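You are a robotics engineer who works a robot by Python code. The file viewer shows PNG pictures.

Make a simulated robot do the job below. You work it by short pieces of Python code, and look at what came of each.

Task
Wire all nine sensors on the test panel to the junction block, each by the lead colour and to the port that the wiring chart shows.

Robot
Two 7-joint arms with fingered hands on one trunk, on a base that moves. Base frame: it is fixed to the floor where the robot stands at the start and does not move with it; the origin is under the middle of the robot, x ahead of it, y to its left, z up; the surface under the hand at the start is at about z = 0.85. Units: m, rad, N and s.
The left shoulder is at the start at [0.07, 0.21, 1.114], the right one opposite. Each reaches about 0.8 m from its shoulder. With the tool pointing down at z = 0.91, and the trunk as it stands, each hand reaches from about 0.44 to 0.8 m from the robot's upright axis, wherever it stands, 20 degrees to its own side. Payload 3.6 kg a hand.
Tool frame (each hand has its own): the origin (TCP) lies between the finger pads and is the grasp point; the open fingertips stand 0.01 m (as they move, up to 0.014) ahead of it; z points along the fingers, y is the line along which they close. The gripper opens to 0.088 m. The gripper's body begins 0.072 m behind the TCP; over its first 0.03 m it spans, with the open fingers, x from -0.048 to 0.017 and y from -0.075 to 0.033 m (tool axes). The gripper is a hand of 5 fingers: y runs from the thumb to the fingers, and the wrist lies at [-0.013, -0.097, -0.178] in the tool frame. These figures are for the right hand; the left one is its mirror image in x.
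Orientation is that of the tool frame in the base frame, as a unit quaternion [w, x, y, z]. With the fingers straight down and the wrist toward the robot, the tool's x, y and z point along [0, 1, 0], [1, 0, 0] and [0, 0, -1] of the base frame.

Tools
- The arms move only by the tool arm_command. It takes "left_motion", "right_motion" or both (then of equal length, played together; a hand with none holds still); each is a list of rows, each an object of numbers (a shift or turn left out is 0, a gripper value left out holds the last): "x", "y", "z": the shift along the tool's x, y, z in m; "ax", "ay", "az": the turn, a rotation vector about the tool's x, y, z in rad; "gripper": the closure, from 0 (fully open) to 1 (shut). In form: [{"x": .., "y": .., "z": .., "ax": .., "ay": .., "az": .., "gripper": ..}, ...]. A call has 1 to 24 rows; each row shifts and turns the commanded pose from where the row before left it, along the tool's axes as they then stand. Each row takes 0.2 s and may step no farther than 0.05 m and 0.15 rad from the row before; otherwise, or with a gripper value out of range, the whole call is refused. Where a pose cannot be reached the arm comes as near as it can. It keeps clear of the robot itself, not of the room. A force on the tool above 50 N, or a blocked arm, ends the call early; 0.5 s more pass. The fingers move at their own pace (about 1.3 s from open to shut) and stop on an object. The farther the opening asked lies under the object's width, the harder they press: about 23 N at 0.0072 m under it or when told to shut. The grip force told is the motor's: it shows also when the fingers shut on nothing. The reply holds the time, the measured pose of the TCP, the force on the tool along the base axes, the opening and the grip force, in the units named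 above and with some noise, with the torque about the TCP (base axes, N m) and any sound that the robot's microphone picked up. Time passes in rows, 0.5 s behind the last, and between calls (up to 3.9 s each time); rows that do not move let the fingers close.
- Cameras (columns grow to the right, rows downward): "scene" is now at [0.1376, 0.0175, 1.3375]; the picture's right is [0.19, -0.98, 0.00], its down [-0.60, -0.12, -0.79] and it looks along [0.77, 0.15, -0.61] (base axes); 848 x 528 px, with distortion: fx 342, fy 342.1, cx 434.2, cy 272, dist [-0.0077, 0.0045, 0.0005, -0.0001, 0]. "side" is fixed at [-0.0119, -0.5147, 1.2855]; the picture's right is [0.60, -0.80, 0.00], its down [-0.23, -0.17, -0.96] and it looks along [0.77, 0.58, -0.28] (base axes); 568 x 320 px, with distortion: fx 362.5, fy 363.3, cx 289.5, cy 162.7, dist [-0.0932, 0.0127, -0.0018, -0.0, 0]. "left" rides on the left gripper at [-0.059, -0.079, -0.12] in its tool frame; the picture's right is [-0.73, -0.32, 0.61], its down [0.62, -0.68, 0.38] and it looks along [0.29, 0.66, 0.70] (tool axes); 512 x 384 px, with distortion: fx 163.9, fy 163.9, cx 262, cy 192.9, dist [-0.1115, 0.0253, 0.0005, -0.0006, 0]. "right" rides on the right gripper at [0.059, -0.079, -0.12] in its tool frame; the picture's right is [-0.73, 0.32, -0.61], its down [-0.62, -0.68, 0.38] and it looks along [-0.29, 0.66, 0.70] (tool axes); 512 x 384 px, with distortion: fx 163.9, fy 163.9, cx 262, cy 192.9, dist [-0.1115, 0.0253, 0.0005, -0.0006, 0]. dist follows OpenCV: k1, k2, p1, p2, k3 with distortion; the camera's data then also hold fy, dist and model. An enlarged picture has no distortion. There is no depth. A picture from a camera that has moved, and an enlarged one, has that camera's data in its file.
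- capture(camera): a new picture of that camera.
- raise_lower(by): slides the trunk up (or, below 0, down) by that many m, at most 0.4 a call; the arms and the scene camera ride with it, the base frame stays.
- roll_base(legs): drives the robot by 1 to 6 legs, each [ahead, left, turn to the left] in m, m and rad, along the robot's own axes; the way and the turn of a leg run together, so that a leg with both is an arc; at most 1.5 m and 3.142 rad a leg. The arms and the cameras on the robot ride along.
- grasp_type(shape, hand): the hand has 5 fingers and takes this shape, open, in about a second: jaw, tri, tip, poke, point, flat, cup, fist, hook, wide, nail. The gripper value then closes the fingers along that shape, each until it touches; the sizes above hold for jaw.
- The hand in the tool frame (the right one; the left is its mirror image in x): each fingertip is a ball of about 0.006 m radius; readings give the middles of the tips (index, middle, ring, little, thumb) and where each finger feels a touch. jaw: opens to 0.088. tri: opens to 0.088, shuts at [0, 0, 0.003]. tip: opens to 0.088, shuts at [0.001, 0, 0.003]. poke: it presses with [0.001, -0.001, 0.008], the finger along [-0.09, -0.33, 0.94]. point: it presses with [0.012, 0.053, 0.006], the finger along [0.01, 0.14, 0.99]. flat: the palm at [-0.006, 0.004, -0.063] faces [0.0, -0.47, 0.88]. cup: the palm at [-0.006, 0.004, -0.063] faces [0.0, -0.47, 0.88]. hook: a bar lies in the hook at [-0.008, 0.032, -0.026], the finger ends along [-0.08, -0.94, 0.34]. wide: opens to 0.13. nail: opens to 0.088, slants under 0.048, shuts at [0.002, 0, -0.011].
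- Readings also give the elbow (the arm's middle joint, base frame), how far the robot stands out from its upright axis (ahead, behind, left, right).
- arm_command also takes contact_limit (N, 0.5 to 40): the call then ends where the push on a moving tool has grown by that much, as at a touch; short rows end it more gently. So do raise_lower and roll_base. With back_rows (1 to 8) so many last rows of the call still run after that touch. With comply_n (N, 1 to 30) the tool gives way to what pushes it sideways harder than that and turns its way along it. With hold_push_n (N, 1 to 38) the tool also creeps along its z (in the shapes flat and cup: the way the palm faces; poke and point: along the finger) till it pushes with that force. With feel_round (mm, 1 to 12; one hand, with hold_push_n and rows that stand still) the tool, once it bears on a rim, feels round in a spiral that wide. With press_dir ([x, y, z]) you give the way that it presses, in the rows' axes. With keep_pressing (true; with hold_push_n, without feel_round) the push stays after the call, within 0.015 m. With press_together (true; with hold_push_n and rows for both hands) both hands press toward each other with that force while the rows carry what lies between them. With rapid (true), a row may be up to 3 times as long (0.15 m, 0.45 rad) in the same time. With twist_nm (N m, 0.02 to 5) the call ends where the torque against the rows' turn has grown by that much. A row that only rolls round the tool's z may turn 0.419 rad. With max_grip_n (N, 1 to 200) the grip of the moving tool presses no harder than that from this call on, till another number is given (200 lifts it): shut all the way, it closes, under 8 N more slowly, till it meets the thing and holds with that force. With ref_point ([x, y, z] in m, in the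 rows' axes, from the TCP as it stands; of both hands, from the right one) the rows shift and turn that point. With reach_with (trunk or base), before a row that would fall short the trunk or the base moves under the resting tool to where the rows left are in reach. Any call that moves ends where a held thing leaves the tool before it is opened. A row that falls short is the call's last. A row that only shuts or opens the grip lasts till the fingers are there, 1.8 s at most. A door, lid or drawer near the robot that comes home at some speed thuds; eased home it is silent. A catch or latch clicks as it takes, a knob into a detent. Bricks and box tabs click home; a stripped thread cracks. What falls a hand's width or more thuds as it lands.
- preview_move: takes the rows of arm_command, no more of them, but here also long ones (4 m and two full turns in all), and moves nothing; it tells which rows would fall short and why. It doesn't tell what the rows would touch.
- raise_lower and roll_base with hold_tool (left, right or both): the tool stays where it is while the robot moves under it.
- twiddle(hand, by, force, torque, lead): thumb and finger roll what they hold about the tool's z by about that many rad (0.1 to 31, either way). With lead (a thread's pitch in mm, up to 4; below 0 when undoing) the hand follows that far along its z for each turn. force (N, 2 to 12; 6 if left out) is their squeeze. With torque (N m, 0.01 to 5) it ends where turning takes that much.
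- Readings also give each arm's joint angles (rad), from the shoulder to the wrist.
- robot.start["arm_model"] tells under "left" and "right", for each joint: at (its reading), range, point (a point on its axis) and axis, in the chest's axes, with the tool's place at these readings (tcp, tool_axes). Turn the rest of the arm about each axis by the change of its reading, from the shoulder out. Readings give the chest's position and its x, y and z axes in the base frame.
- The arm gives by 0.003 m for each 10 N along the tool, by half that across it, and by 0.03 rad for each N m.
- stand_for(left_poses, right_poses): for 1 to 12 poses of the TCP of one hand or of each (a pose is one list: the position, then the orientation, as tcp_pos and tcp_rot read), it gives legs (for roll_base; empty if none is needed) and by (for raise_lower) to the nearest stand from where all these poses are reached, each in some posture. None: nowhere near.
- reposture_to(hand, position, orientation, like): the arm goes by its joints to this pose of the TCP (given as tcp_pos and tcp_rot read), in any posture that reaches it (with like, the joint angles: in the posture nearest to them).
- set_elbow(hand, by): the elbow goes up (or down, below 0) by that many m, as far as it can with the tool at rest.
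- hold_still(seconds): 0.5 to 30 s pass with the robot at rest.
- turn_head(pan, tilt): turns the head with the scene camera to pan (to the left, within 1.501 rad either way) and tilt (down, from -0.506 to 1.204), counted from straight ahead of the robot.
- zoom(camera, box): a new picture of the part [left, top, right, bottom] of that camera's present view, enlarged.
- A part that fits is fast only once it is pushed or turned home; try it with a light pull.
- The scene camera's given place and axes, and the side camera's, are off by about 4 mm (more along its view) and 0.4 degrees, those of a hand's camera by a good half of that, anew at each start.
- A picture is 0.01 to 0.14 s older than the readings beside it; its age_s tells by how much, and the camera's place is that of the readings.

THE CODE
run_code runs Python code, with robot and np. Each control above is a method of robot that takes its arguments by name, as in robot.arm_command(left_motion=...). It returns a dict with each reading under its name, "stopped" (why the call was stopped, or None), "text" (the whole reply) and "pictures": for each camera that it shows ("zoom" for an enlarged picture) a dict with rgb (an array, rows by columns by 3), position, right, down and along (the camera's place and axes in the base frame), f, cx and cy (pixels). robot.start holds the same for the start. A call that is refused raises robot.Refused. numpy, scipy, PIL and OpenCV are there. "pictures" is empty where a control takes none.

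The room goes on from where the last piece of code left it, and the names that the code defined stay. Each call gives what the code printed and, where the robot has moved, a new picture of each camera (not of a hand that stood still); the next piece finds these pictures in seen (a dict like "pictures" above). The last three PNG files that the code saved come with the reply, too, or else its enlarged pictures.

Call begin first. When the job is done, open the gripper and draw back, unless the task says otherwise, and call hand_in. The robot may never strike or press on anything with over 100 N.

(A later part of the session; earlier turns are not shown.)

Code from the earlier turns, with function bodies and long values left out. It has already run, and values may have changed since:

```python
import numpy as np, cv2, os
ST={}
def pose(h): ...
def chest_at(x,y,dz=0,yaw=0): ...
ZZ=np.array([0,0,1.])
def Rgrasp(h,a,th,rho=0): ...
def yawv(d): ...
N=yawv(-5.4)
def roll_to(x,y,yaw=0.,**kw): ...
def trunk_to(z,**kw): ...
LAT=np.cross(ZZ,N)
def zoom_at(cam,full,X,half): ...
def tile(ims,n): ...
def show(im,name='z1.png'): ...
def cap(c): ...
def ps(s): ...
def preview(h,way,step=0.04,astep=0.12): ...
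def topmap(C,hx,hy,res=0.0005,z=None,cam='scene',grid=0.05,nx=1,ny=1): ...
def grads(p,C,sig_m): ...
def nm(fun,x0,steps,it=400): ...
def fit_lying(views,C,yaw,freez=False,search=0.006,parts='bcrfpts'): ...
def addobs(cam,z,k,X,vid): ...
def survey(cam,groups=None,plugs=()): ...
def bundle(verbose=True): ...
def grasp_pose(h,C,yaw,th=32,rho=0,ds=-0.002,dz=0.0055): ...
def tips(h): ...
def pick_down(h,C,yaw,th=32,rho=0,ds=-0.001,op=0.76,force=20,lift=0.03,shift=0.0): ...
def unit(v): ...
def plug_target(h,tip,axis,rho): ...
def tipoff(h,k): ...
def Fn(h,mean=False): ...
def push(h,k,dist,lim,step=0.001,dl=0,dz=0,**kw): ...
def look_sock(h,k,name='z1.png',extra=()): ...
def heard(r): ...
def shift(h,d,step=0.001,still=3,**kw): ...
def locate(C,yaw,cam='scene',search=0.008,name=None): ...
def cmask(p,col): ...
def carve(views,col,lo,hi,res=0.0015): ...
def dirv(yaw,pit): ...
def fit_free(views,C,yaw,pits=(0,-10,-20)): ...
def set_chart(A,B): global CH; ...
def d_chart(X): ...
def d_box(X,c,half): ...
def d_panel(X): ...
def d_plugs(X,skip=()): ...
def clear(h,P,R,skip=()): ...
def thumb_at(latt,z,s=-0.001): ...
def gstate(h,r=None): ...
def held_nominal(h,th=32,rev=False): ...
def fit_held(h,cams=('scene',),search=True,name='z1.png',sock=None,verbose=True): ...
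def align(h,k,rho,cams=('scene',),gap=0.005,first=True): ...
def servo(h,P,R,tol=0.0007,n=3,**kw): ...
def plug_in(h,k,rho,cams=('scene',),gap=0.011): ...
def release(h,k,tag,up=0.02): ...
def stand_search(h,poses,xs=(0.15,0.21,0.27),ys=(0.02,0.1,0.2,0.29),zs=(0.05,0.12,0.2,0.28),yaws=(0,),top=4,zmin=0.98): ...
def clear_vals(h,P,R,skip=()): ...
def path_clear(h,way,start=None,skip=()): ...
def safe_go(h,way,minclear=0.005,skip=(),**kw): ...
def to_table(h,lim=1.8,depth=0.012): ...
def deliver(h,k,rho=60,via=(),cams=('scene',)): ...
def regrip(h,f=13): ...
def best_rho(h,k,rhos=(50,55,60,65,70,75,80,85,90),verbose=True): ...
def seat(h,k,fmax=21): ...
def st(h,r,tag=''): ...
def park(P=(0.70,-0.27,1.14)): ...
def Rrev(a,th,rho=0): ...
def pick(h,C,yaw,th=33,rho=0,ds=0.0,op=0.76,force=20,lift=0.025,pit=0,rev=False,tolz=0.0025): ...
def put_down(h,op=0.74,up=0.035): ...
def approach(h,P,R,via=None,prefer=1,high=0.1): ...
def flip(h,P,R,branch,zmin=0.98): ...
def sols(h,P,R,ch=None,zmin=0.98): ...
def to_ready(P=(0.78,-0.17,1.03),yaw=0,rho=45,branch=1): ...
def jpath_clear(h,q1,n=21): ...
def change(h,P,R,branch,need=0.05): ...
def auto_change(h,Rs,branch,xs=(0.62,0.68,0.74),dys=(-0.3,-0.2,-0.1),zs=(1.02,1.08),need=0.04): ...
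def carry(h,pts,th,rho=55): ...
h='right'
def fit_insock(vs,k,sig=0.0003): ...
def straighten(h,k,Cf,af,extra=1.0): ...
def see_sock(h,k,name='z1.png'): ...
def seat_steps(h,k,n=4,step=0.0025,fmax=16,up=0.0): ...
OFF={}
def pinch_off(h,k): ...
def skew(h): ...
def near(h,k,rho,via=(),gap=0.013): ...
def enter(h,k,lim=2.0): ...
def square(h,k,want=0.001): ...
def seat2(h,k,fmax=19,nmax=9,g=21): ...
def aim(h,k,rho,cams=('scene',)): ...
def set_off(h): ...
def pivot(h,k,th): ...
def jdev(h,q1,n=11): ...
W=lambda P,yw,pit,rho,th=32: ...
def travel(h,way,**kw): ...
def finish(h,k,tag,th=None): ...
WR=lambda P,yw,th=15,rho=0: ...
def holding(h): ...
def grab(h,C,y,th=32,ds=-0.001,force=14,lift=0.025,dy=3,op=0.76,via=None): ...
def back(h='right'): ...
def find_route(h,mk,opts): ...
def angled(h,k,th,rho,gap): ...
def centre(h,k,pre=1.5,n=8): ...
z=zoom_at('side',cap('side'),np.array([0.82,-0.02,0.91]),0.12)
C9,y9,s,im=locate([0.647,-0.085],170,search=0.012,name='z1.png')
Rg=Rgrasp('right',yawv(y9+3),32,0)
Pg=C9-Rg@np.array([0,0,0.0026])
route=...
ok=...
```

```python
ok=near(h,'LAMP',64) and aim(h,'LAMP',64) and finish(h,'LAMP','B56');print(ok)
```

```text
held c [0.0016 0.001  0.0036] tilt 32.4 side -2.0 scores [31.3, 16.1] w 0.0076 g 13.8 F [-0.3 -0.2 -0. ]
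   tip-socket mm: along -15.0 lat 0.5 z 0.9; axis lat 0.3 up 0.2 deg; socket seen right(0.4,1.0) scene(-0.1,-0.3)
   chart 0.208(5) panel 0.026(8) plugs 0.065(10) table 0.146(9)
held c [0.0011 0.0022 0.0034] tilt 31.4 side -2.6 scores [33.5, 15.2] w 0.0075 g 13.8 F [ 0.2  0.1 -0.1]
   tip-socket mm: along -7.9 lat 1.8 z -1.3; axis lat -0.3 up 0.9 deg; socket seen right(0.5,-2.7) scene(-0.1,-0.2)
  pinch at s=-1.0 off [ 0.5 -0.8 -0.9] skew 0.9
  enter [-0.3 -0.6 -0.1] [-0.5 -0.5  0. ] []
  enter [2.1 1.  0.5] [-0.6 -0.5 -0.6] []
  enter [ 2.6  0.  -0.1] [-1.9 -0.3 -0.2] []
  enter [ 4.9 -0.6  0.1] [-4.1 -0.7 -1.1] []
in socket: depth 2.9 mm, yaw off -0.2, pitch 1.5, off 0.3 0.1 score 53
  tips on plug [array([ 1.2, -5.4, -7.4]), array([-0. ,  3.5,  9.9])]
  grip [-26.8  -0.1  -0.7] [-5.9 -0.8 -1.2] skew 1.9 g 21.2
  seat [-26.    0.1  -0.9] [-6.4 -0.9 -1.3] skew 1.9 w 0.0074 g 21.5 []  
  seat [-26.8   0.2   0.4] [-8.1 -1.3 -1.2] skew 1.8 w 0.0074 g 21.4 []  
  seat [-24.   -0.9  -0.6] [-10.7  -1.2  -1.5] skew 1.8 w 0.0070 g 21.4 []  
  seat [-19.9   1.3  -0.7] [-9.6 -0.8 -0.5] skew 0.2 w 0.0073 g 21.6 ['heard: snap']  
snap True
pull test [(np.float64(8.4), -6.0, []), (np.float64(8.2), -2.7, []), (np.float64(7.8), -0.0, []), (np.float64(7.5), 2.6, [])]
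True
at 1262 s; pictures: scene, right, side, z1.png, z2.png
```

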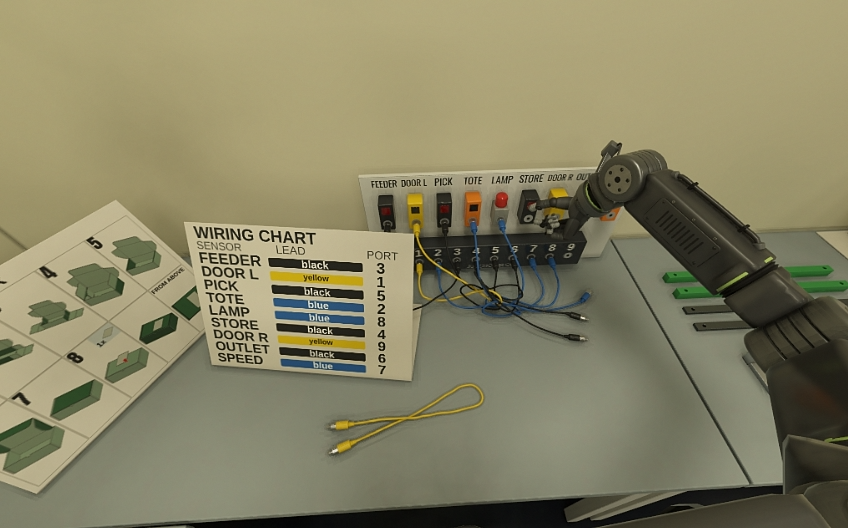

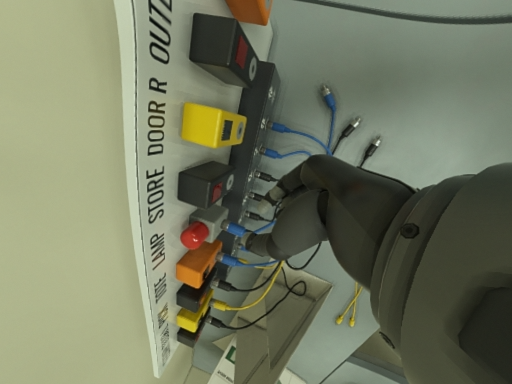

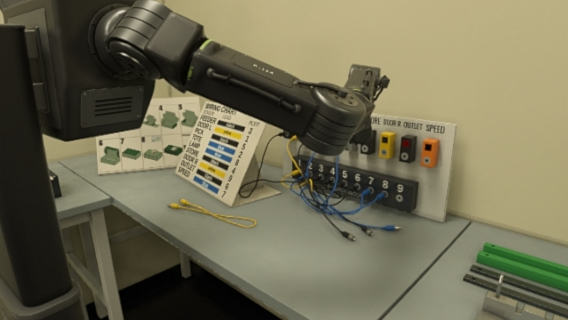

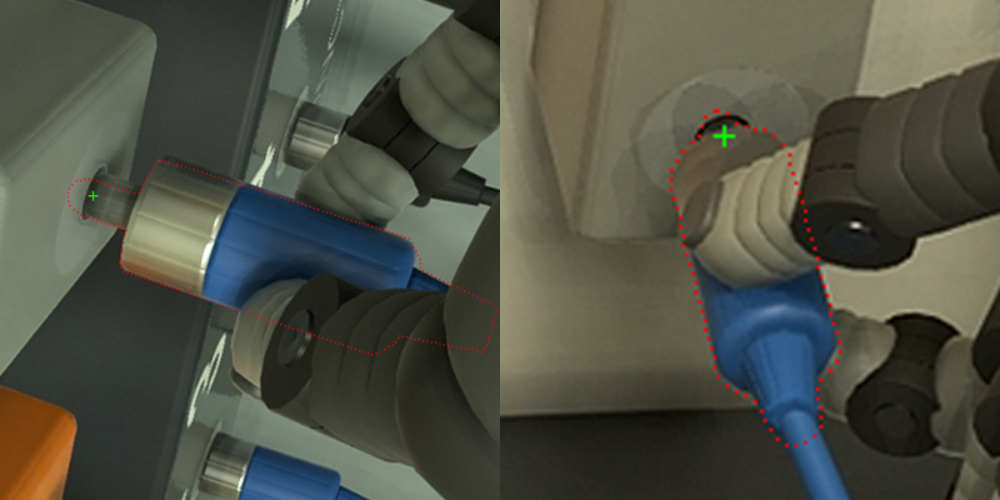

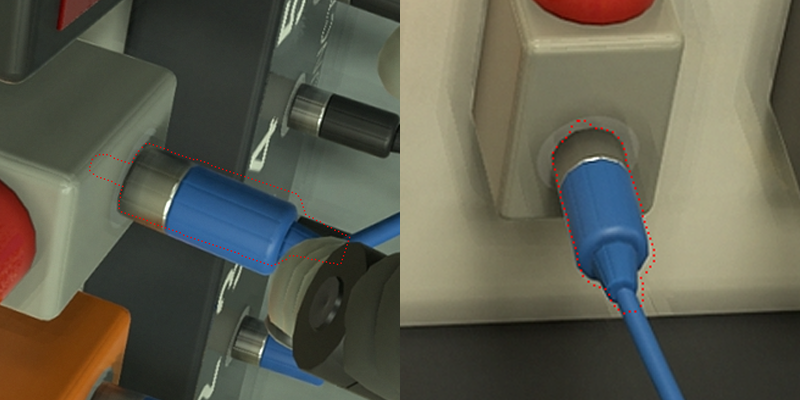

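```python
back()
im=topmap([0.76,-0.10],0.15,0.20,res=0.0005,nx=1,ny=2);show(im,'z1.png')
CK2,yK2,s,i1=locate([0.765,-0.165],-120,search=0.015);CK4,yK4,s,i2=locate([0.707,-0.15],-105,search=0.015);CB,yB_,s,i3=locate([0.815,-0.215],-50,search=0.015)
show(tile([i1,i2,i3],3),'z2.png')
for th in (15,25):
  for dy in (0,-12):
    Rg=Rgrasp('right',yawv(yK2+dy),th,0);Pg=CK2-Rg@np.array([0,0,0.0026]);print(th,dy,clear(h,Pg,Rg))
    for bx,by,dz,yy in ((0.27,0.03,0.19,0),(0.27,0.03,0.12,0),(0.27,0.03,0.15,-0.3),(0.27,0.03,0.15,0.3)):
        print('    ',bx,by,dz,yy,ps(sols(h,Pg,Rg,chest_at(bx,by,dz,yy))))
```

```text
plug scene [ 0.7672 -0.1713] yaw -117.9 score 38
plug scene [ 0.7139 -0.1453] yaw -105.7 score 39
plug scene [ 0.8135 -0.2177] yaw -52.9 score 28
15 0 chart 0.316(5) panel -0.006(3) plugs 0.026(5) table 0.020(10)
     0.27 0.03 0.19 0 none | none
     0.27 0.03 0.12 0 none | none
     0.27 0.03 0.15 -0.3 none | none
     0.27 0.03 0.15 0.3 [ 1.5  0.7 -2.4  1.1  2.4 -1.4 -2.2] m0.06 psi135 | [ 1.5  0.7 -2.4  1.1 -0.7  1.4  0.9] m0.06 psi135
15 -12 chart 0.322(6) panel -0.009(3) plugs 0.024(5) table 0.020(10)
     0.27 0.03 0.19 0 none | none
     0.27 0.03 0.12 0 none | none
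     0.27 0.03 0.15 -0.3 none | none
     0.27 0.03 0.15 0.3 [ 1.5  0.8 -2.4  1.1  2.5 -1.3 -2.1] m0.11 psi135 | [ 1.5  0.8 -2.4  1.1 -0.6  1.3  1. ] m0.11 psi135
25 0 chart 0.298(3) panel -0.018(3) plugs 0.017(5) table 0.012(10)
     0.27 0.03 0.19 0 none | none
     0.27 0.03 0.12 0 none | none
     0.27 0.03 0.15 -0.3 none | none
     0.27 0.03 0.15 0.3 none | none
25 -12 chart 0.316(6) panel -0.022(3) plugs 0.011(5) table 0.012(10)
     0.27 0.03 0.19 0 none | none
     0.27 0.03 0.12 0 none | none
     0.27 0.03 0.15 -0.3 none | none
     0.27 0.03 0.15 0.3 none | none
at 1264 s; pictures: scene, right, side, z1.png, z2.png
```

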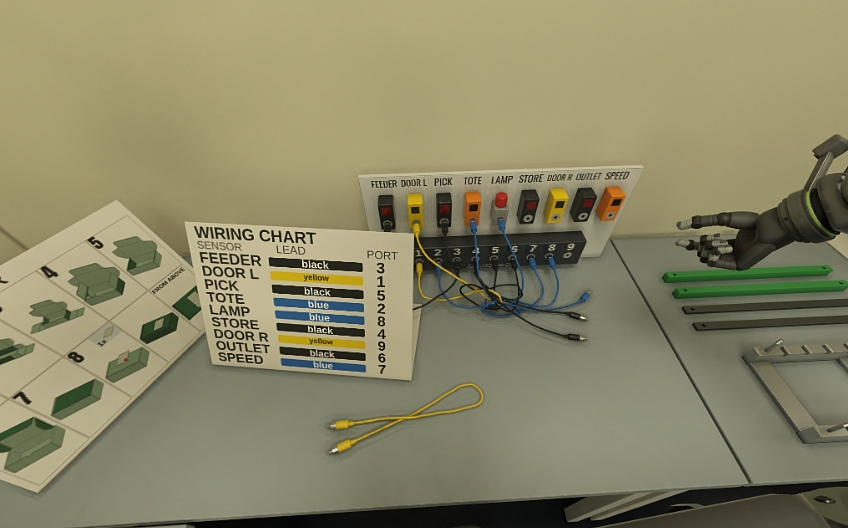

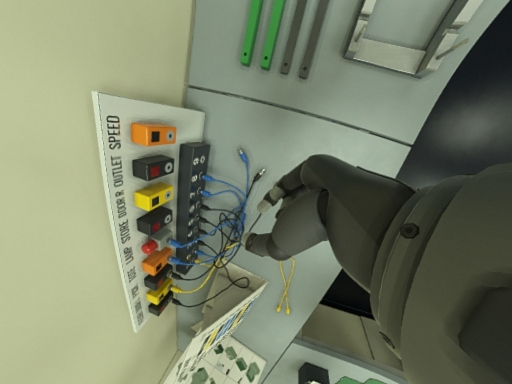

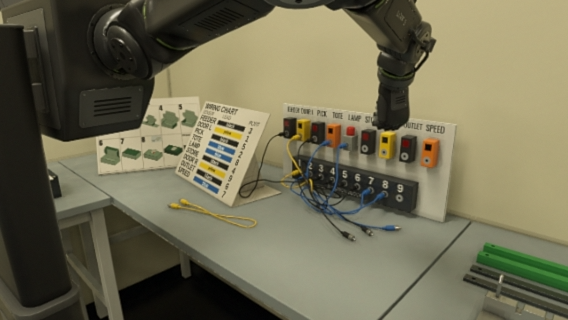

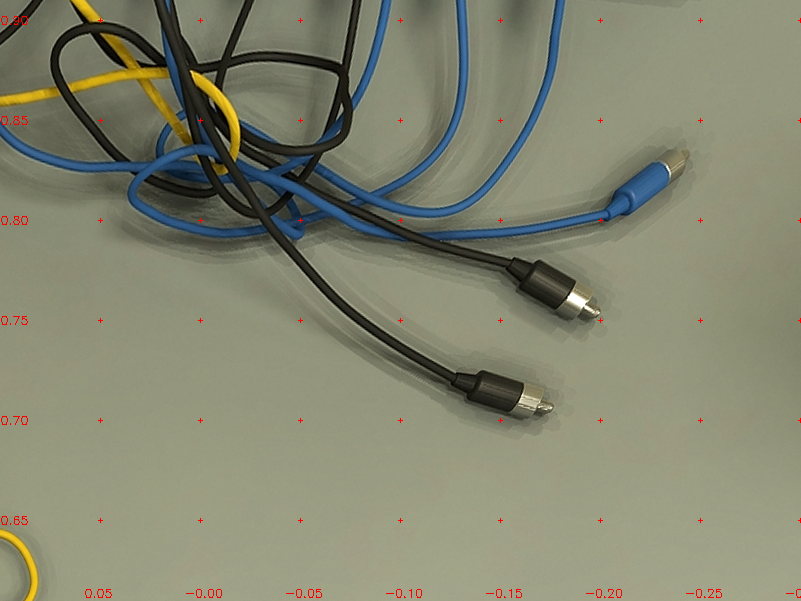

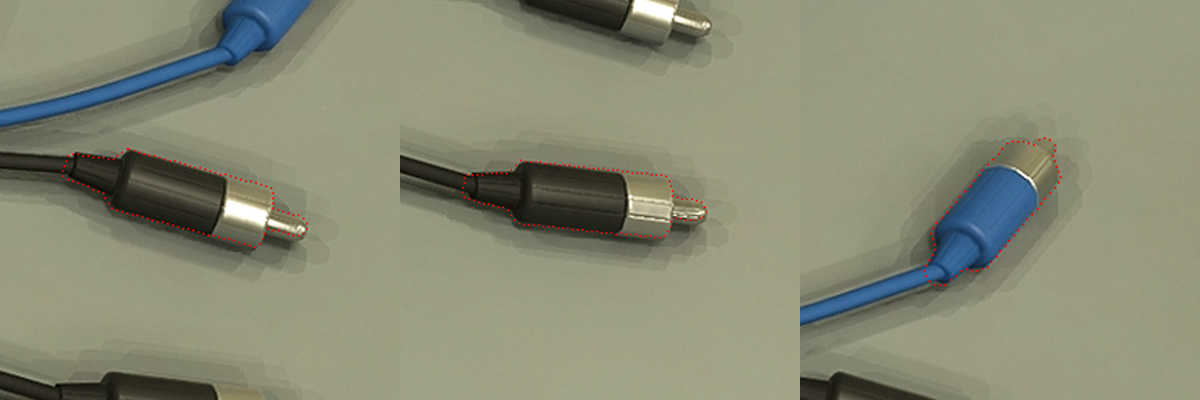

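```python
Rg=Rrev(yawv(yK2),18,0);Pg=CK2-Rg@np.array([0,0,0.0026]);print(clear(h,Pg,Rg))
for by in (0.22,0.15,0.1):
    ch=chest_at(0.25,by,0.19,0);print(by,ps(sols(h,Pg,Rg,ch)),'\n    ',ps(sols(h,*WR((0.758,-0.192,0.86),15,18),ch)))
roll_to(0.25,0.15,0.0)
way=[W((0.72,-0.23,1.08),40,0,15,10),(Pg+ZZ*0.1,Rg),(Pg+ZZ*0.032,Rg)]
r=safe_go(h,way,grip=0.77)
turn=[WR((0.765,-0.185,0.885),-90,18),WR((0.765,-0.205,0.885),-45,18),WR((0.76,-0.205,0.88),0,18),WR((0.757,-0.192,0.867),18,18)]
if r: print(preview(h,[(Pg,Rg)]+turn)[:300],path_clear(h,turn))
```

```text
chart 0.220(0) panel 0.099(8) plugs 0.055(8) table 0.025(8)
0.22 [ 1.3  0.9 -2.2  1.5  0.6 -1.   1.7] m0.37 psi119 | [ 1.3  0.9 -2.2  1.5 -2.6  1.  -1.5] m0.31 psi119 
     [ 1.1  0.8 -1.8  0.6  2.7 -1.2 -2.6] m0.19 psi119 | [ 1.2  0.8 -2.3  0.6 -0.1  1.2  0.4] m0.23 psi140
0.15 [ 1.4  0.7 -2.2  1.5  0.6 -1.2  1.8] m0.26 psi119 | [ 1.4  0.7 -2.2  1.5 -2.5  1.2 -1.4] m0.26 psi119 
     [ 1.1  0.9 -1.7  1.   2.5 -1.  -2.4] m0.40 psi110 | [ 1.2  0.9 -2.1  1.  -0.4  0.9  0.6] m0.48 psi125
0.1 [ 1.4  0.5 -2.3  1.5  0.8 -1.2  1.9] m0.22 psi125 | [ 1.4  0.5 -2.3  1.5 -2.4  1.2 -1.2] m0.22 psi125 
     [ 1.   0.9 -1.6  1.1  2.3 -0.9 -2.2] m0.52 psi105 | [ 1.2  0.9 -1.9  1.1 -0.6  0.8  0.8] m0.58 psi115
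base [ 0.249   0.1511 -0.006 ] chest [0.2497, 0.1551, 1.3088] None
t=1270.1 stopped=None
 right pos [ 0.7684 -0.1706  0.8913] F [0.0, -0.5, -0.7] T [-0.02, 0.03, 0.0] w 0.0199 g 0.1 q [ 1.26  0.81 -1.94  1.62  0.56 -1.28  1.61] elb [ 0.54 -0.26  1.23]
 EX: right joints allow a turn about the tool's z of: [0.873, -1.047]
  err 0.0009 m 0.003 rad
every row is in reach
right fingertips at the last pose, as now bent (base frame): [[0.754, -0.177, 0.863], [0.753, -0.197, 0.906], [0.765, -0.197, 0.917], [0.772, -0.196, 0.925], [0.763, -0.209, 0.865]] [0.2216 0.0981 0.0533 0.0081]
at 1270 s; pictures: scene, right, left, side
```

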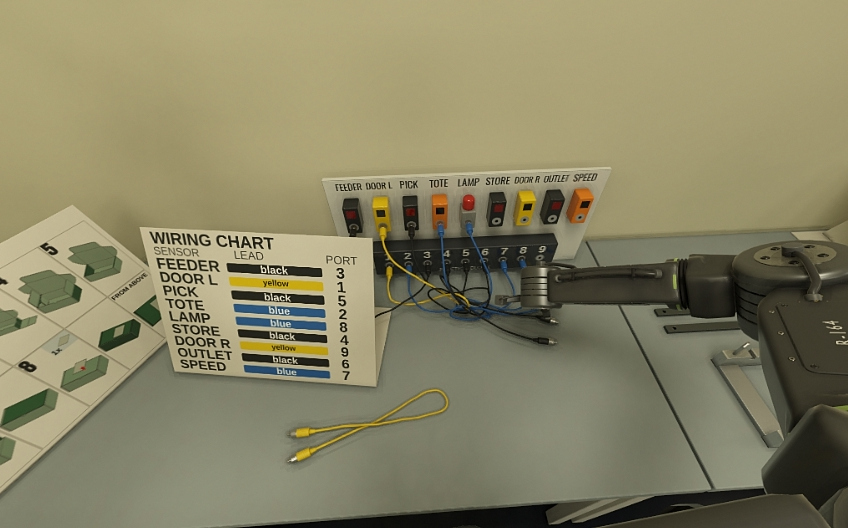

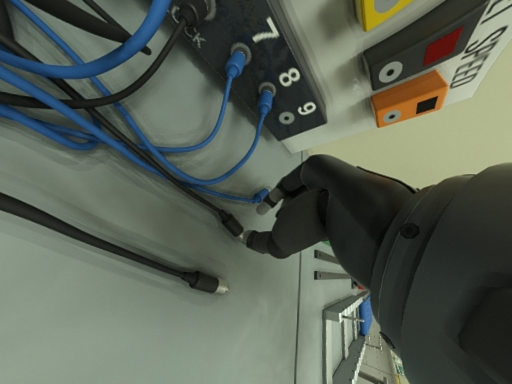

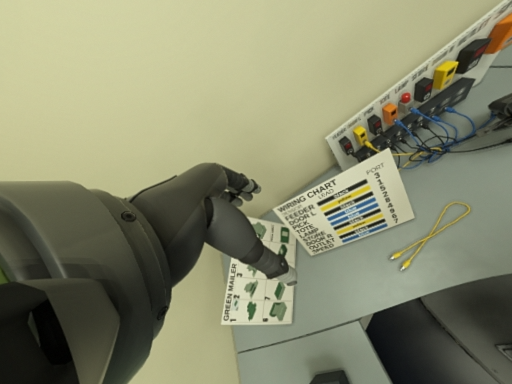

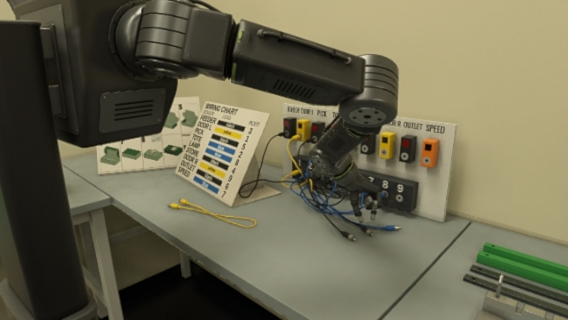

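```python
ok=pick(h,CK2,yK2,th=18,force=14,lift=0.02,rev=True,op=0.77) and travel(h,turn);print(ok,ST['right_joint angles'])
if ok:
    Cw=put_down(h,op=0.76,up=0.05);print(Cw)
    p,R=pose(h);r=safe_go(h,[(np.array([0.72,-0.22,1.04]),R)],quiet=True)
    im=topmap([0.76,-0.14],0.12,0.16,res=0.0005);show(im,'z1.png')
```

```text
down: tips z [0.857  0.8577] mid-plug mm (along,lat,z) [ 0.2 -1.1  0.3] F [-0.6, 0.9, 3.5] touch [[0.003, 0.011, 0.0062], None, None, None, [0.0019, -0.0141, 0.0084]]
w 0.0132 g 7.9 F [-0.5, 0.3, 0.5] tips [[0.001, 0.01, 0.0022], [-0.0072, -0.0017, -0.0485], [-0.0003, -0.0109, 0.002]] touch [[0.0016, 0.0074, 0.0029], None, [0.0001, -0.0073, 0.0027]]
 [ 0.765 -0.185  0.884] F [-0.6, 0.0, 0.4] w 0.0147 g 6.4  []
 [ 0.766 -0.204  0.887] F [0.2, -0.8, -0.7] w 0.0146 g 6.4  []
 [ 0.76  -0.205  0.88 ] F [0.6, 0.1, -0.1] w 0.0147 g 5.9  []
 [ 0.757 -0.193  0.867] F [0.0, 0.8, 0.5] w 0.0147 g 5.8  []
True [1.302, 0.834, -2.199, 0.942, -0.269, 0.983, 0.553]
put: tips z [0.8583 0.857 ] touch
[ 0.7561 -0.1926  0.857 ]
at 1294 s; pictures: scene, right, side, z1.png
```

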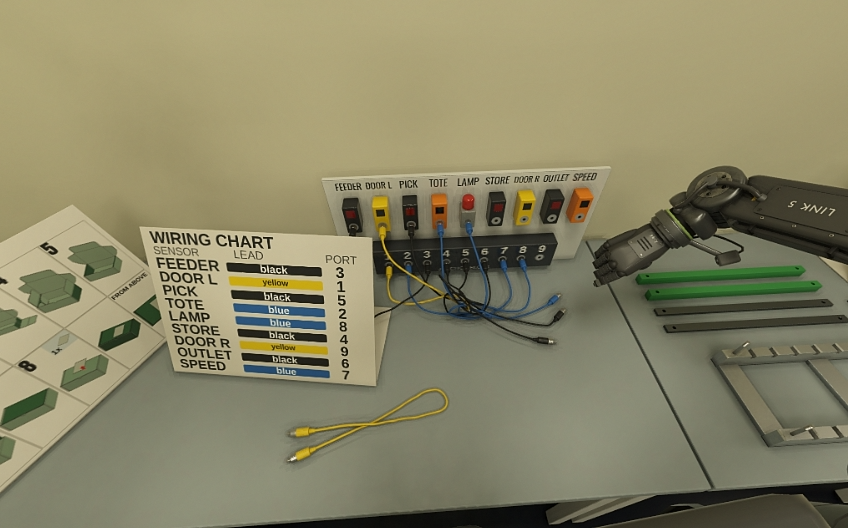

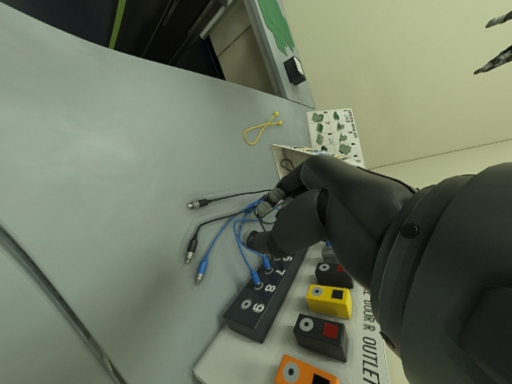

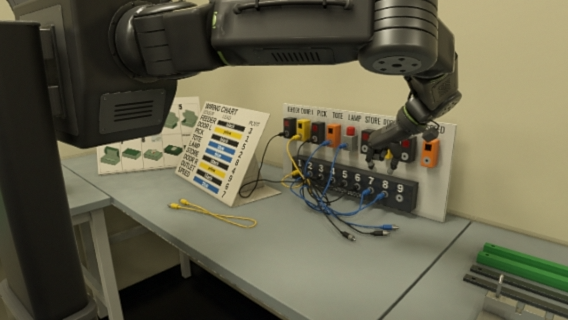

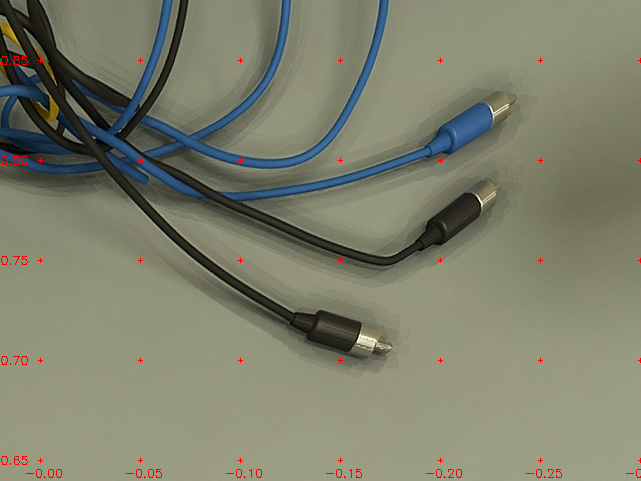

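```python
CK2,yK2,s,i1=locate([0.77,-0.207],-50,search=0.012,name='z1.png')
def stands(h,Pg,Rg,xs=(0.1,0.15,0.2,0.25),ys=(0.15,0.22,0.29),zs=(0.12,0.19,0.26),yaws=(0,-0.3,0.3),top=4):
    for br in (0,1):
        out=[]
        for bx in xs:
            for by in ys:
                for dz in zs:
                    for yy in yaws:
                        s=sols(h,Pg,Rg,chest_at(bx,by,dz,yy))[br]
                        if s is not None: out.append((-s[1],(bx,by,dz,yy),ps([s])))
        out.sort()
        for o in out[:top]: print('  ','-+'[br],o[1:])
for th in (20,30):
    Rg=Rgrasp('right',yawv(yK2+10),th,0);Pg=CK2-Rg@np.array([0,0,0.0026]);print(th,clear(h,Pg,Rg));stands(h,Pg,Rg)
```

```text
plug scene [ 0.7687 -0.2044] yaw -51.7 score 36
20 chart 0.229(3) panel 0.061(0) plugs 0.074(7) table 0.016(10)
   - ((0.15, 0.29, 0.12, 0.3), '[ 1.4  0.9 -2.4  0.8  1.5 -1.2  2.7] m0.17 psi140')
   - ((0.15, 0.22, 0.19, 0.3), '[ 1.3  0.7 -2.4  0.6  1.6 -1.2  2.8] m0.16 psi145')
   - ((0.2, 0.22, 0.19, 0), '[ 1.3  0.4 -2.4  0.6  1.6 -1.3  2.8] m0.15 psi140')
   - ((0.2, 0.29, 0.19, 0.3), '[ 1.1  1.  -1.9  0.9  1.2 -1.3  2.9] m0.12 psi125')
   + ((0.25, 0.29, 0.26, 0.3), '[ 1.   0.9 -2.2  0.9 -1.8  1.  -0.1] m0.35 psi145')
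   + ((0.2, 0.22, 0.26, 0.3), '[ 1.1  0.7 -2.2  0.7 -1.7  1.1 -0.2] m0.28 psi140')
   + ((0.25, 0.22, 0.26, 0.3), '[ 1.1  0.9 -2.3  1.  -1.8  1.1  0.1] m0.28 psi140')
   + ((0.2, 0.29, 0.19, 0.3), '[ 1.3  1.  -2.3  0.9 -1.7  1.1 -0.2] m0.27 psi140')
30 chart 0.214(3) panel 0.082(0) plugs 0.079(7) table 0.008(10)
   - ((0.25, 0.22, 0.26, 0.3), '[ 1.1  0.9 -2.3  1.1  1.1 -1.2 -2.8] m0.21 psi140')
   - ((0.25, 0.15, 0.26, 0.3), '[ 1.2  0.7 -2.4  1.2  1.2 -1.2 -2.7] m0.19 psi140')
   - ((0.2, 0.29, 0.26, 0.3), '[ 0.5  0.7 -0.7  0.5  0.3 -1.2  2.8] m0.17 psi75')
   - ((0.15, 0.29, 0.19, 0.3), '[ 0.9  0.8 -1.4  0.6  0.8 -1.3  2.8] m0.15 psi105')
   + ((0.25, 0.29, 0.26, 0.3), '[ 1.   0.9 -2.2  1.  -2.   1.1  0.2] m0.34 psi145')
   + ((0.25, 0.29, 0.26, 0), '[ 1.   0.5 -2.2  0.6 -1.9  1.1 -0.1] m0.32 psi135')
   + ((0.2, 0.29, 0.26, 0.3), '[ 0.8  0.8 -1.7  0.5 -2.1  1.1 -0.1] m0.30 psi125')
   + ((0.15, 0.29, 0.19, 0.3), '[ 1.1  0.8 -2.2  0.6 -1.8  1.1 -0.2] m0.30 psi140')
at 1294 s; pictures: z1.png
```

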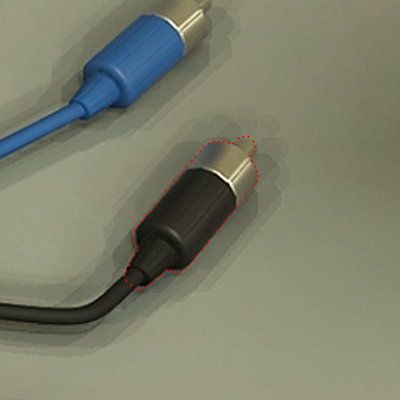

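```python
trunk_to(1.365);roll_to(0.245,0.285,0.0);print(pose(h)[0])
Rg=Rgrasp('right',yawv(yK2+10),29,0);Pg=CK2-Rg@np.array([0,0,0.0026])
ok=auto_change(h,[Rgrasp(h,yawv(-30),29,15),Rgrasp(h,yawv(-20),29,30)],1,xs=(0.70,0.74,0.78),dys=(-0.55,-0.48,-0.4),zs=(1.02,1.08))
print(ok)
if ok: print(preview(h,[(Pg+ZZ*0.09,Rg),(Pg,Rg)])[:330])
```

```text
chest [0.2502, 0.152, 1.3671] None
base [ 0.2481  0.2838 -0.008 ] chest [0.2475, 0.2848, 1.3673] None
[ 0.7179 -0.0857  1.0982]
change to [ 0.74   -0.2662  1.02  ] [ 1.3  1.4 -1.8  1.5 -2.   0.8 -0.6] m0.58 psi110 clear [0.246 0.159 0.175 0.158 0.427]
  q [1.281, 1.388, -1.773, 1.482, -2.03, 0.841, -0.574]
True
every row is in reach
right fingertips at the last pose, as now bent (base frame): [[0.758, -0.218, 0.859], [0.751, -0.185, 0.893], [0.742, -0.173, 0.892], [0.734, -0.164, 0.892], [0.781, -0.193, 0.859]]
at 1299 s; pictures: scene, right, left, side
```

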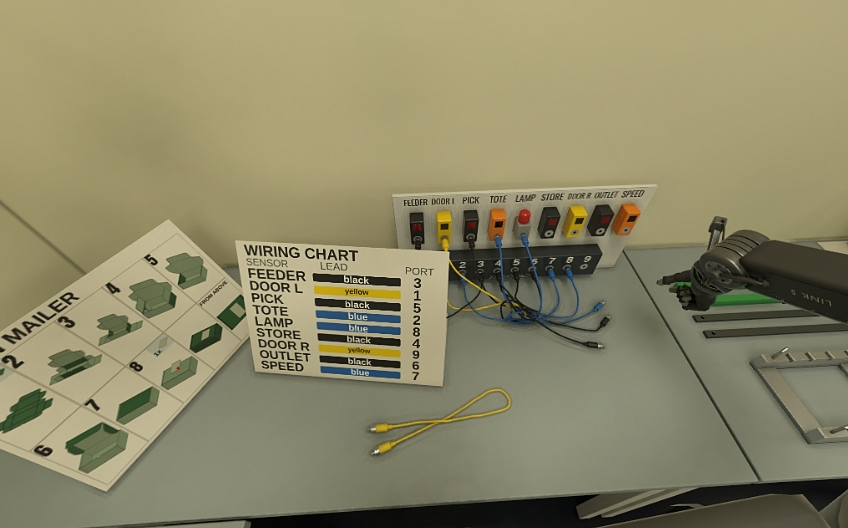

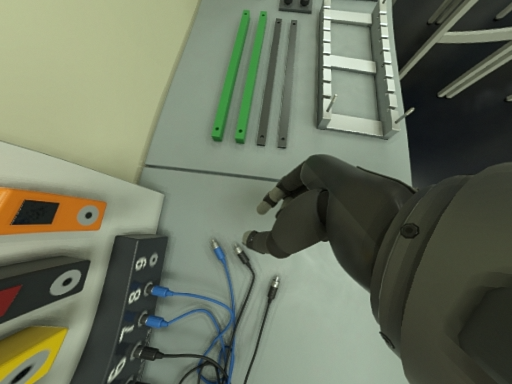

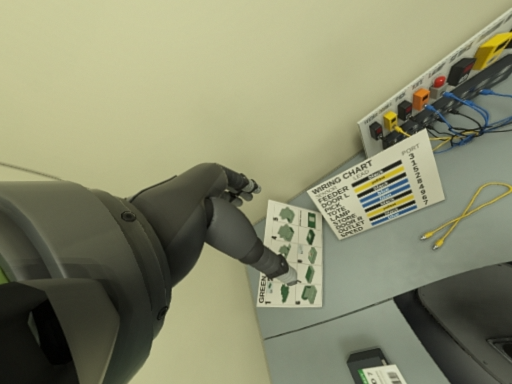

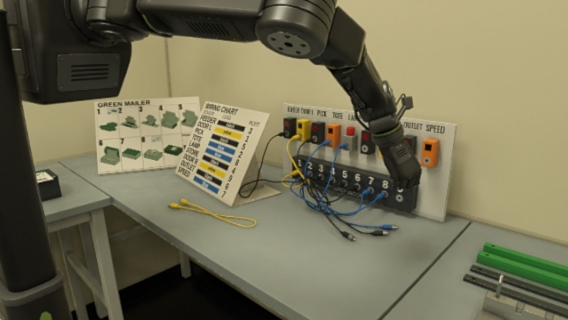

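```python
ok=grab(h,CK2,yK2,th=29,dy=10,via=[(Pg+ZZ*0.09,Rg)]);print(ok,ST['right_joint angles'])
ok=ok and travel(h,[W((0.785,-0.195,0.93),-30,15,30,29),W((0.81,-0.16,1.0),-20,28,60,29),W((0.835,-0.105,1.05),-10,30,64,29)])
if ok:
    r=trunk_to(1.31,hold_tool='right')
    ok=travel(h,[W((0.86,-0.075,1.04),-5,10,64,29)])
print(ok,ST['right_joint angles'])
if ok: o=fit_held(h,('scene',),sock='STORE')
```

```text
down: tips z [0.8569 0.8575] mid-plug mm (along,lat,z) [0.7 1.3 0.2] F [-0.2, 0.7, 0.4] touch [None, None, None, None, [-0.005, -0.0181, 0.0102]]
w 0.0110 g 6.4 F [-0.1, -0.2, 0.8] tips [[0.0015, 0.011, 0.0029], [-0.0074, -0.0038, -0.0487], [-0.0002, -0.0106, 0.0018]] touch [[0.0011, 0.0071, 0.0031], None, [-0.0003, -0.0057, 0.0027]]
True [1.121, 0.606, -2.068, 0.819, -2.1, 1.237, -0.019]
 [ 0.784 -0.196  0.931] F [-0.3, -0.3, -0.7] w 0.009 g 6.0  []
 [ 0.81  -0.16   0.999] F [0.8, -0.1, 0.4] w 0.0099 g 6.3  []
 [ 0.836 -0.107  1.051] F [0.2, -0.2, 0.1] w 0.0088 g 6.3  []
chest [0.2472, 0.2854, 1.3111] None
 [ 0.861 -0.074  1.038] F [-0.3, -1.2, -0.2] w 0.0099 g 6.5  []
True [1.159, 1.169, -1.431, 1.417, -1.415, 0.646, -1.03]
held c [0.0012 0.0009 0.0037] tilt 24.0 side -1.2 scores [21.0, 35.7] w 0.0105 g 6.0 F [-0.4  0.2 -0.3]
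   tip-socket mm: along -32.7 lat 0.4 z 18.7; axis lat -3.3 up 13.3 deg; socket seen right(-1.0,2.7) scene(-0.0,-0.3)
at 1318 s; pictures: scene, right, left, side, z1.png
```

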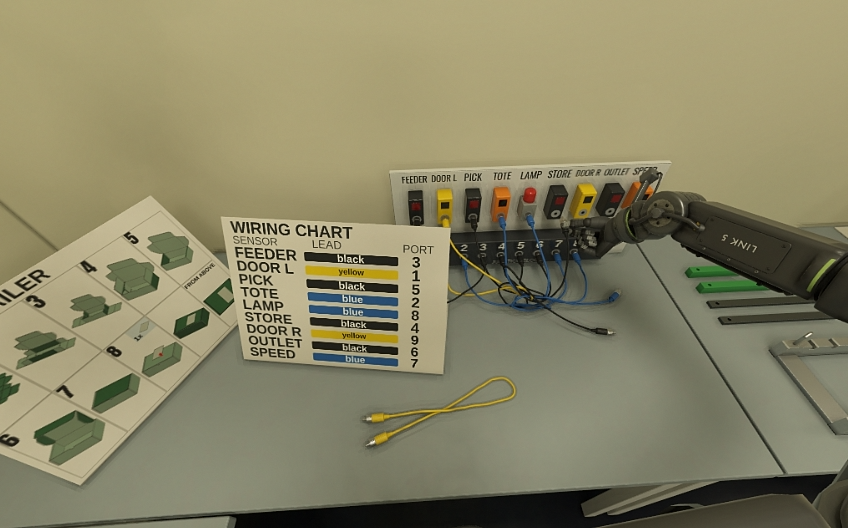

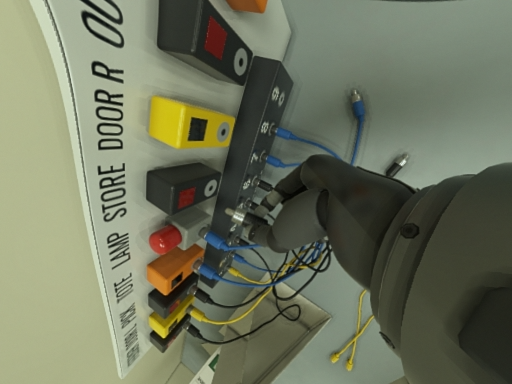

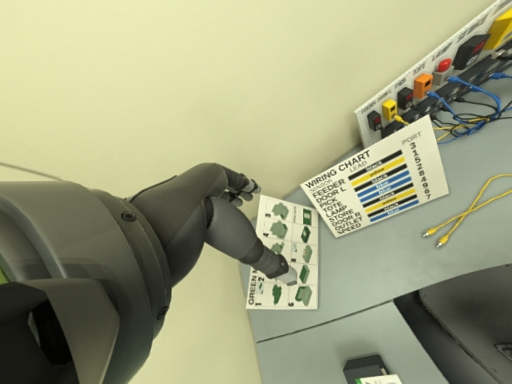

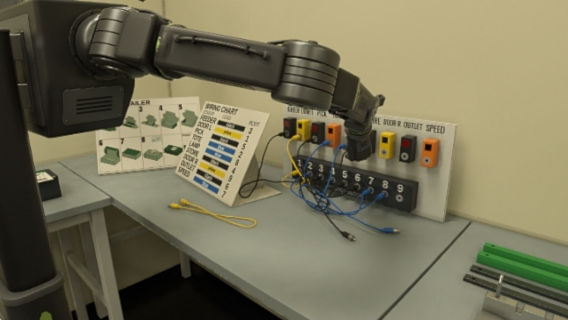

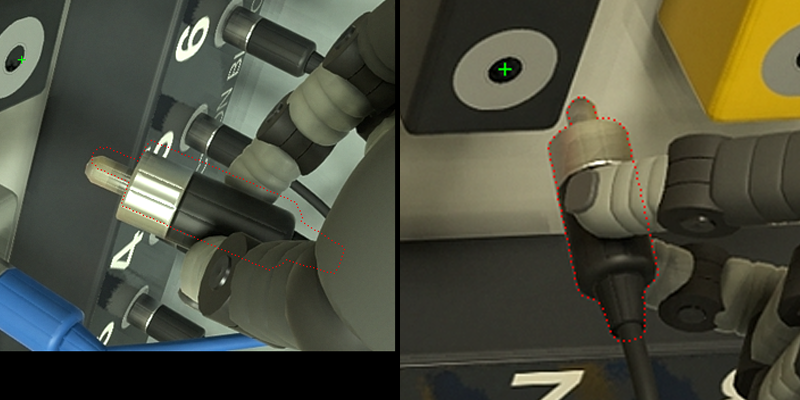

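```python
o=fit_held(h,(),sock='STORE')
ok=near(h,'STORE',64) and aim(h,'STORE',64);print(ok)
```

```text
held c [ 0.0008 -0.0012  0.0044] tilt 23.4 side -3.1 scores [38.0] w 0.0105 g 6.1 F [ 0.2  0.3 -0.3]
   tip-socket mm: along -33.3 lat 2.1 z 21.2; axis lat -3.1 up 15.1 deg; socket seen right(-1.0,2.6)
held c [0.0026 0.0012 0.0038] tilt 19.2 side 1.4 scores [34.9, 26.8] w 0.0102 g 7.0 F [-0.2  0.2 -0.5]
   tip-socket mm: along -13.3 lat -4.6 z -2.8; axis lat -5.9 up -2.1 deg; socket seen right(-4.0,4.4) scene(-0.1,-0.3)
   chart 0.278(7) panel 0.017(8) plugs 0.075(10) table 0.147(9)
held c [ 0.0007 -0.0008  0.0035] tilt 15.4 side -4.0 scores [31.6, 29.2] w 0.0118 g 6.0 F [-0.1 -0.2 -0.3]
   tip-socket mm: along -5.8 lat 0.2 z 5.1; axis lat -0.7 up 6.6 deg; socket seen scene(-0.1,-0.2)
  pinch at s=-0.3 off [ 0.2  0.  -0.8] skew 1.8
False
at 1325 s; pictures: scene, right, side, z1.png
```

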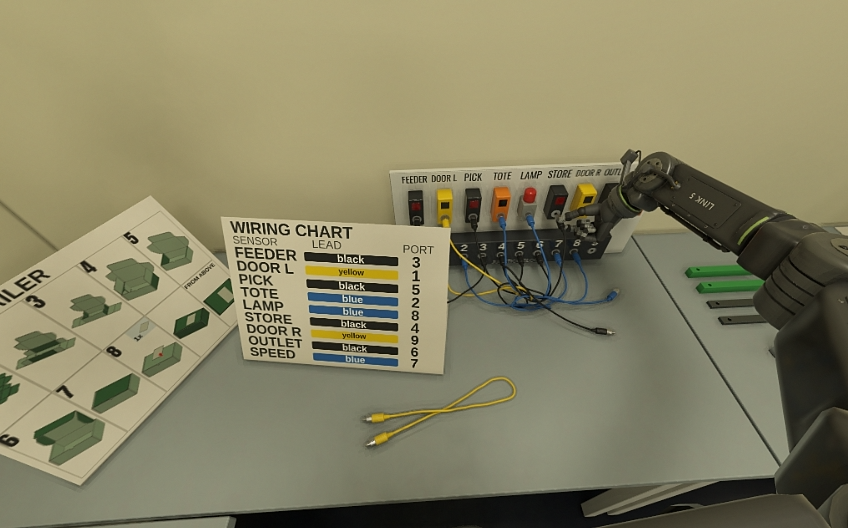

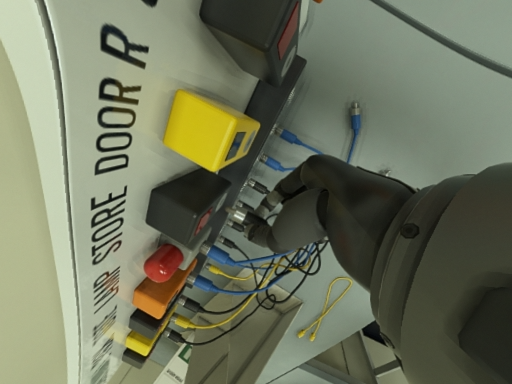

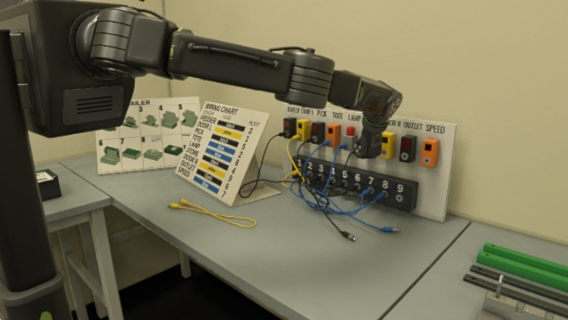

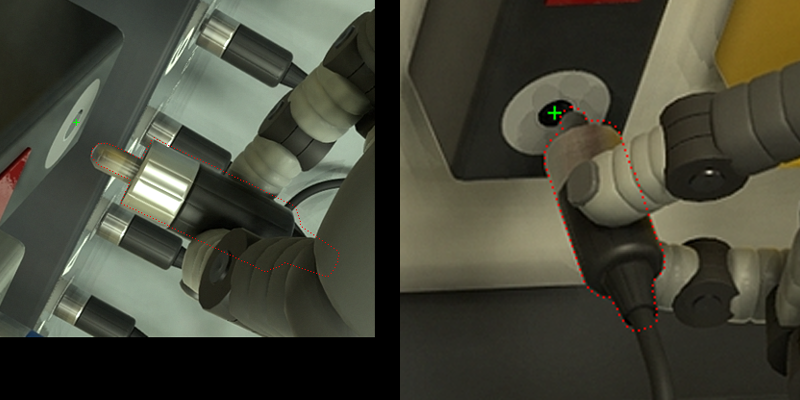

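```python
d=tipoff(h,'STORE');r=shift(h,-LAT*d[1]-ZZ*d[2],step=0.002,still=2,contact_limit=3)
o=fit_held(h,('scene',),sock='STORE',search=False);print(set_off(h),OFF[h],skew(h));p,R=pose(h);print(clear(h,p+N*0.02,R))
```

```text
held c [0.001 0.    0.004] tilt 15.9 side -3.8 scores [31.6, 23.2] w 0.0118 g 6.2 F [-0.2  0.2 -0.3]
   tip-socket mm: along -6.0 lat 0.2 z 0.2; axis lat -0.4 up 6.0 deg; socket seen right(-1.8,4.0) scene(-0.1,-0.4)
-0.0006762252740541765 [ 0.0003 -0.0008 -0.0012] 0.0017428479555691811
chart 0.281(7) panel 0.012(8) plugs 0.074(7) table 0.144(9)
at 1327 s; pictures: scene, right, side, z1.png
```

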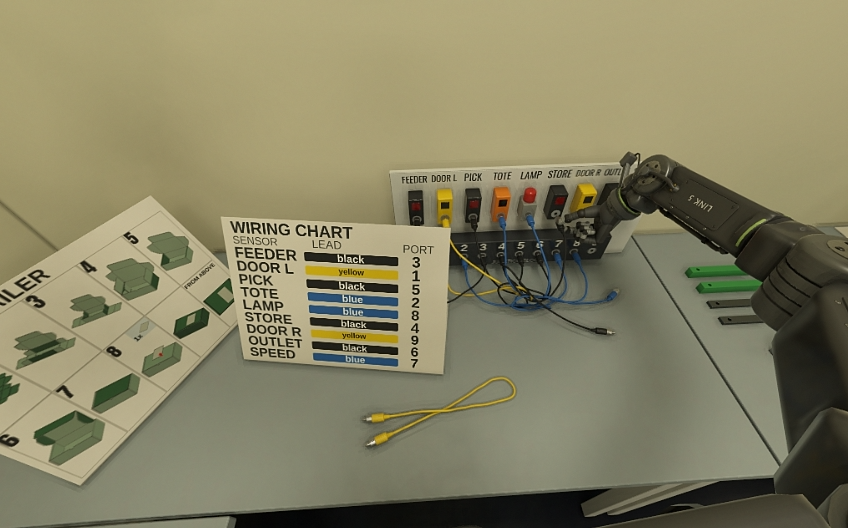

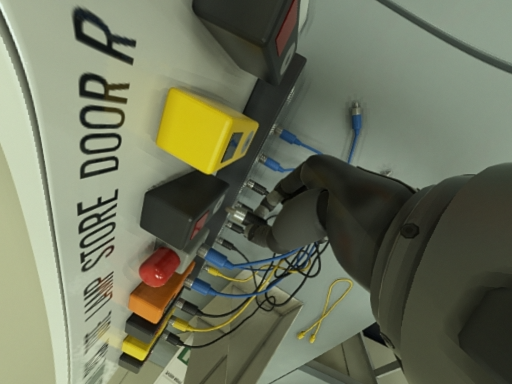

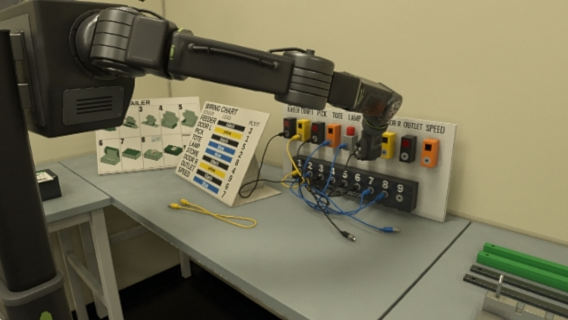

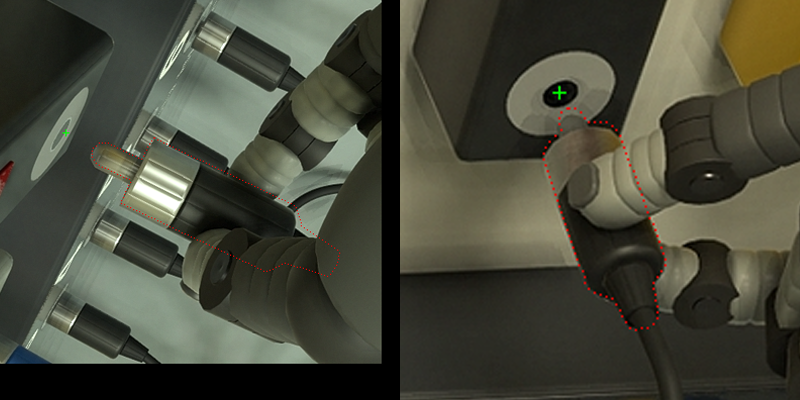

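```python
def finish2(h,k,tag):
    if not enter(h,k,lim=1.6):
        print('not entered');see_sock(h,k);return False
    centre(h,k,n=4)
    if skew(h)<-0.0018 or skew(h)>0.004: square(h,k,want=0.0005)
    Cf,af,x=see_sock(h,k)
    if x[0]<0.0012 or abs(x[1])>8 or abs(x[2])>8: print('check by eye');return False
    o0=OFF[h].copy();set_off(h);OFF[h]=(OFF[h]+o0)/2
    ok=seat2(h,k);print('snap',ok)
    if ok: show(release(h,k,tag),'z2.png')
    else: see_sock(h,k)
    return ok
finish2(h,'STORE','K12')
```

```text
enter [-1.3  0.1 -0.3] [-0.1 -0.2 -0.4] []
  enter [ 0.3  0.1 -0.2] [ 0.1 -0.2 -0.3] []
  enter [ 2.2 -0.1 -0.6] [-1.7 -0.3 -0.8] []
  centre [-28.1   0.1  -2.4] [-2.   0.3 -0.8]
  centre [-28.2  -1.   -1. ] [-1.9  0.  -0.8]
  centre [-27.4   1.    0.9] [-2.1 -0.  -1.1]
in socket: depth 1.8 mm, yaw off -1.0, pitch -2.5, off -0.2 -0.1 score 62
  tips on plug [array([ 1.7, -3.9, -7.8]), array([1.5, 3.6, 9.8])]
  grip [-27.   -0.2  -0.6] [-0.6 -0.4 -0.8] skew 1.2 g 9.8
  seat [-25.2   0.1   0.5] [-3.2 -0.6 -1.7] skew 0.3 w 0.0097 g 21.1 []  
  seat [-24.9  -0.5   0.5] [-4.8 -1.  -1.3] skew 0.4 w 0.0088 g 21.0 []  
  seat [-24.5  -1.6  -1. ] [-6.2 -0.8 -1.6] skew 1.8 w 0.0088 g 20.8 []  
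  seat [-22.9  -0.6  -0.1] [-8.8 -1.6 -2.4] skew 1.2 w 0.0088 g 21.6 []  
  seat [-22.3  -0.1   0.5] [-12.4  -1.9  -1.8] skew 0.9 w 0.0093 g 21.7 []  
  seat [-18.7  -1.4  -0.1] [-9.4 -1.6 -1.5] skew 1.1 w 0.0093 g 20.9 ['heard: snap']  
snap True
pull test [(np.float64(12.1), -5.3, []), (np.float64(10.2), -2.7, []), (np.float64(9.0), 0.2, []), (np.float64(8.8), 2.8, [])]
at 1354 s; pictures: scene, right, side, z1.png, z2.png
```

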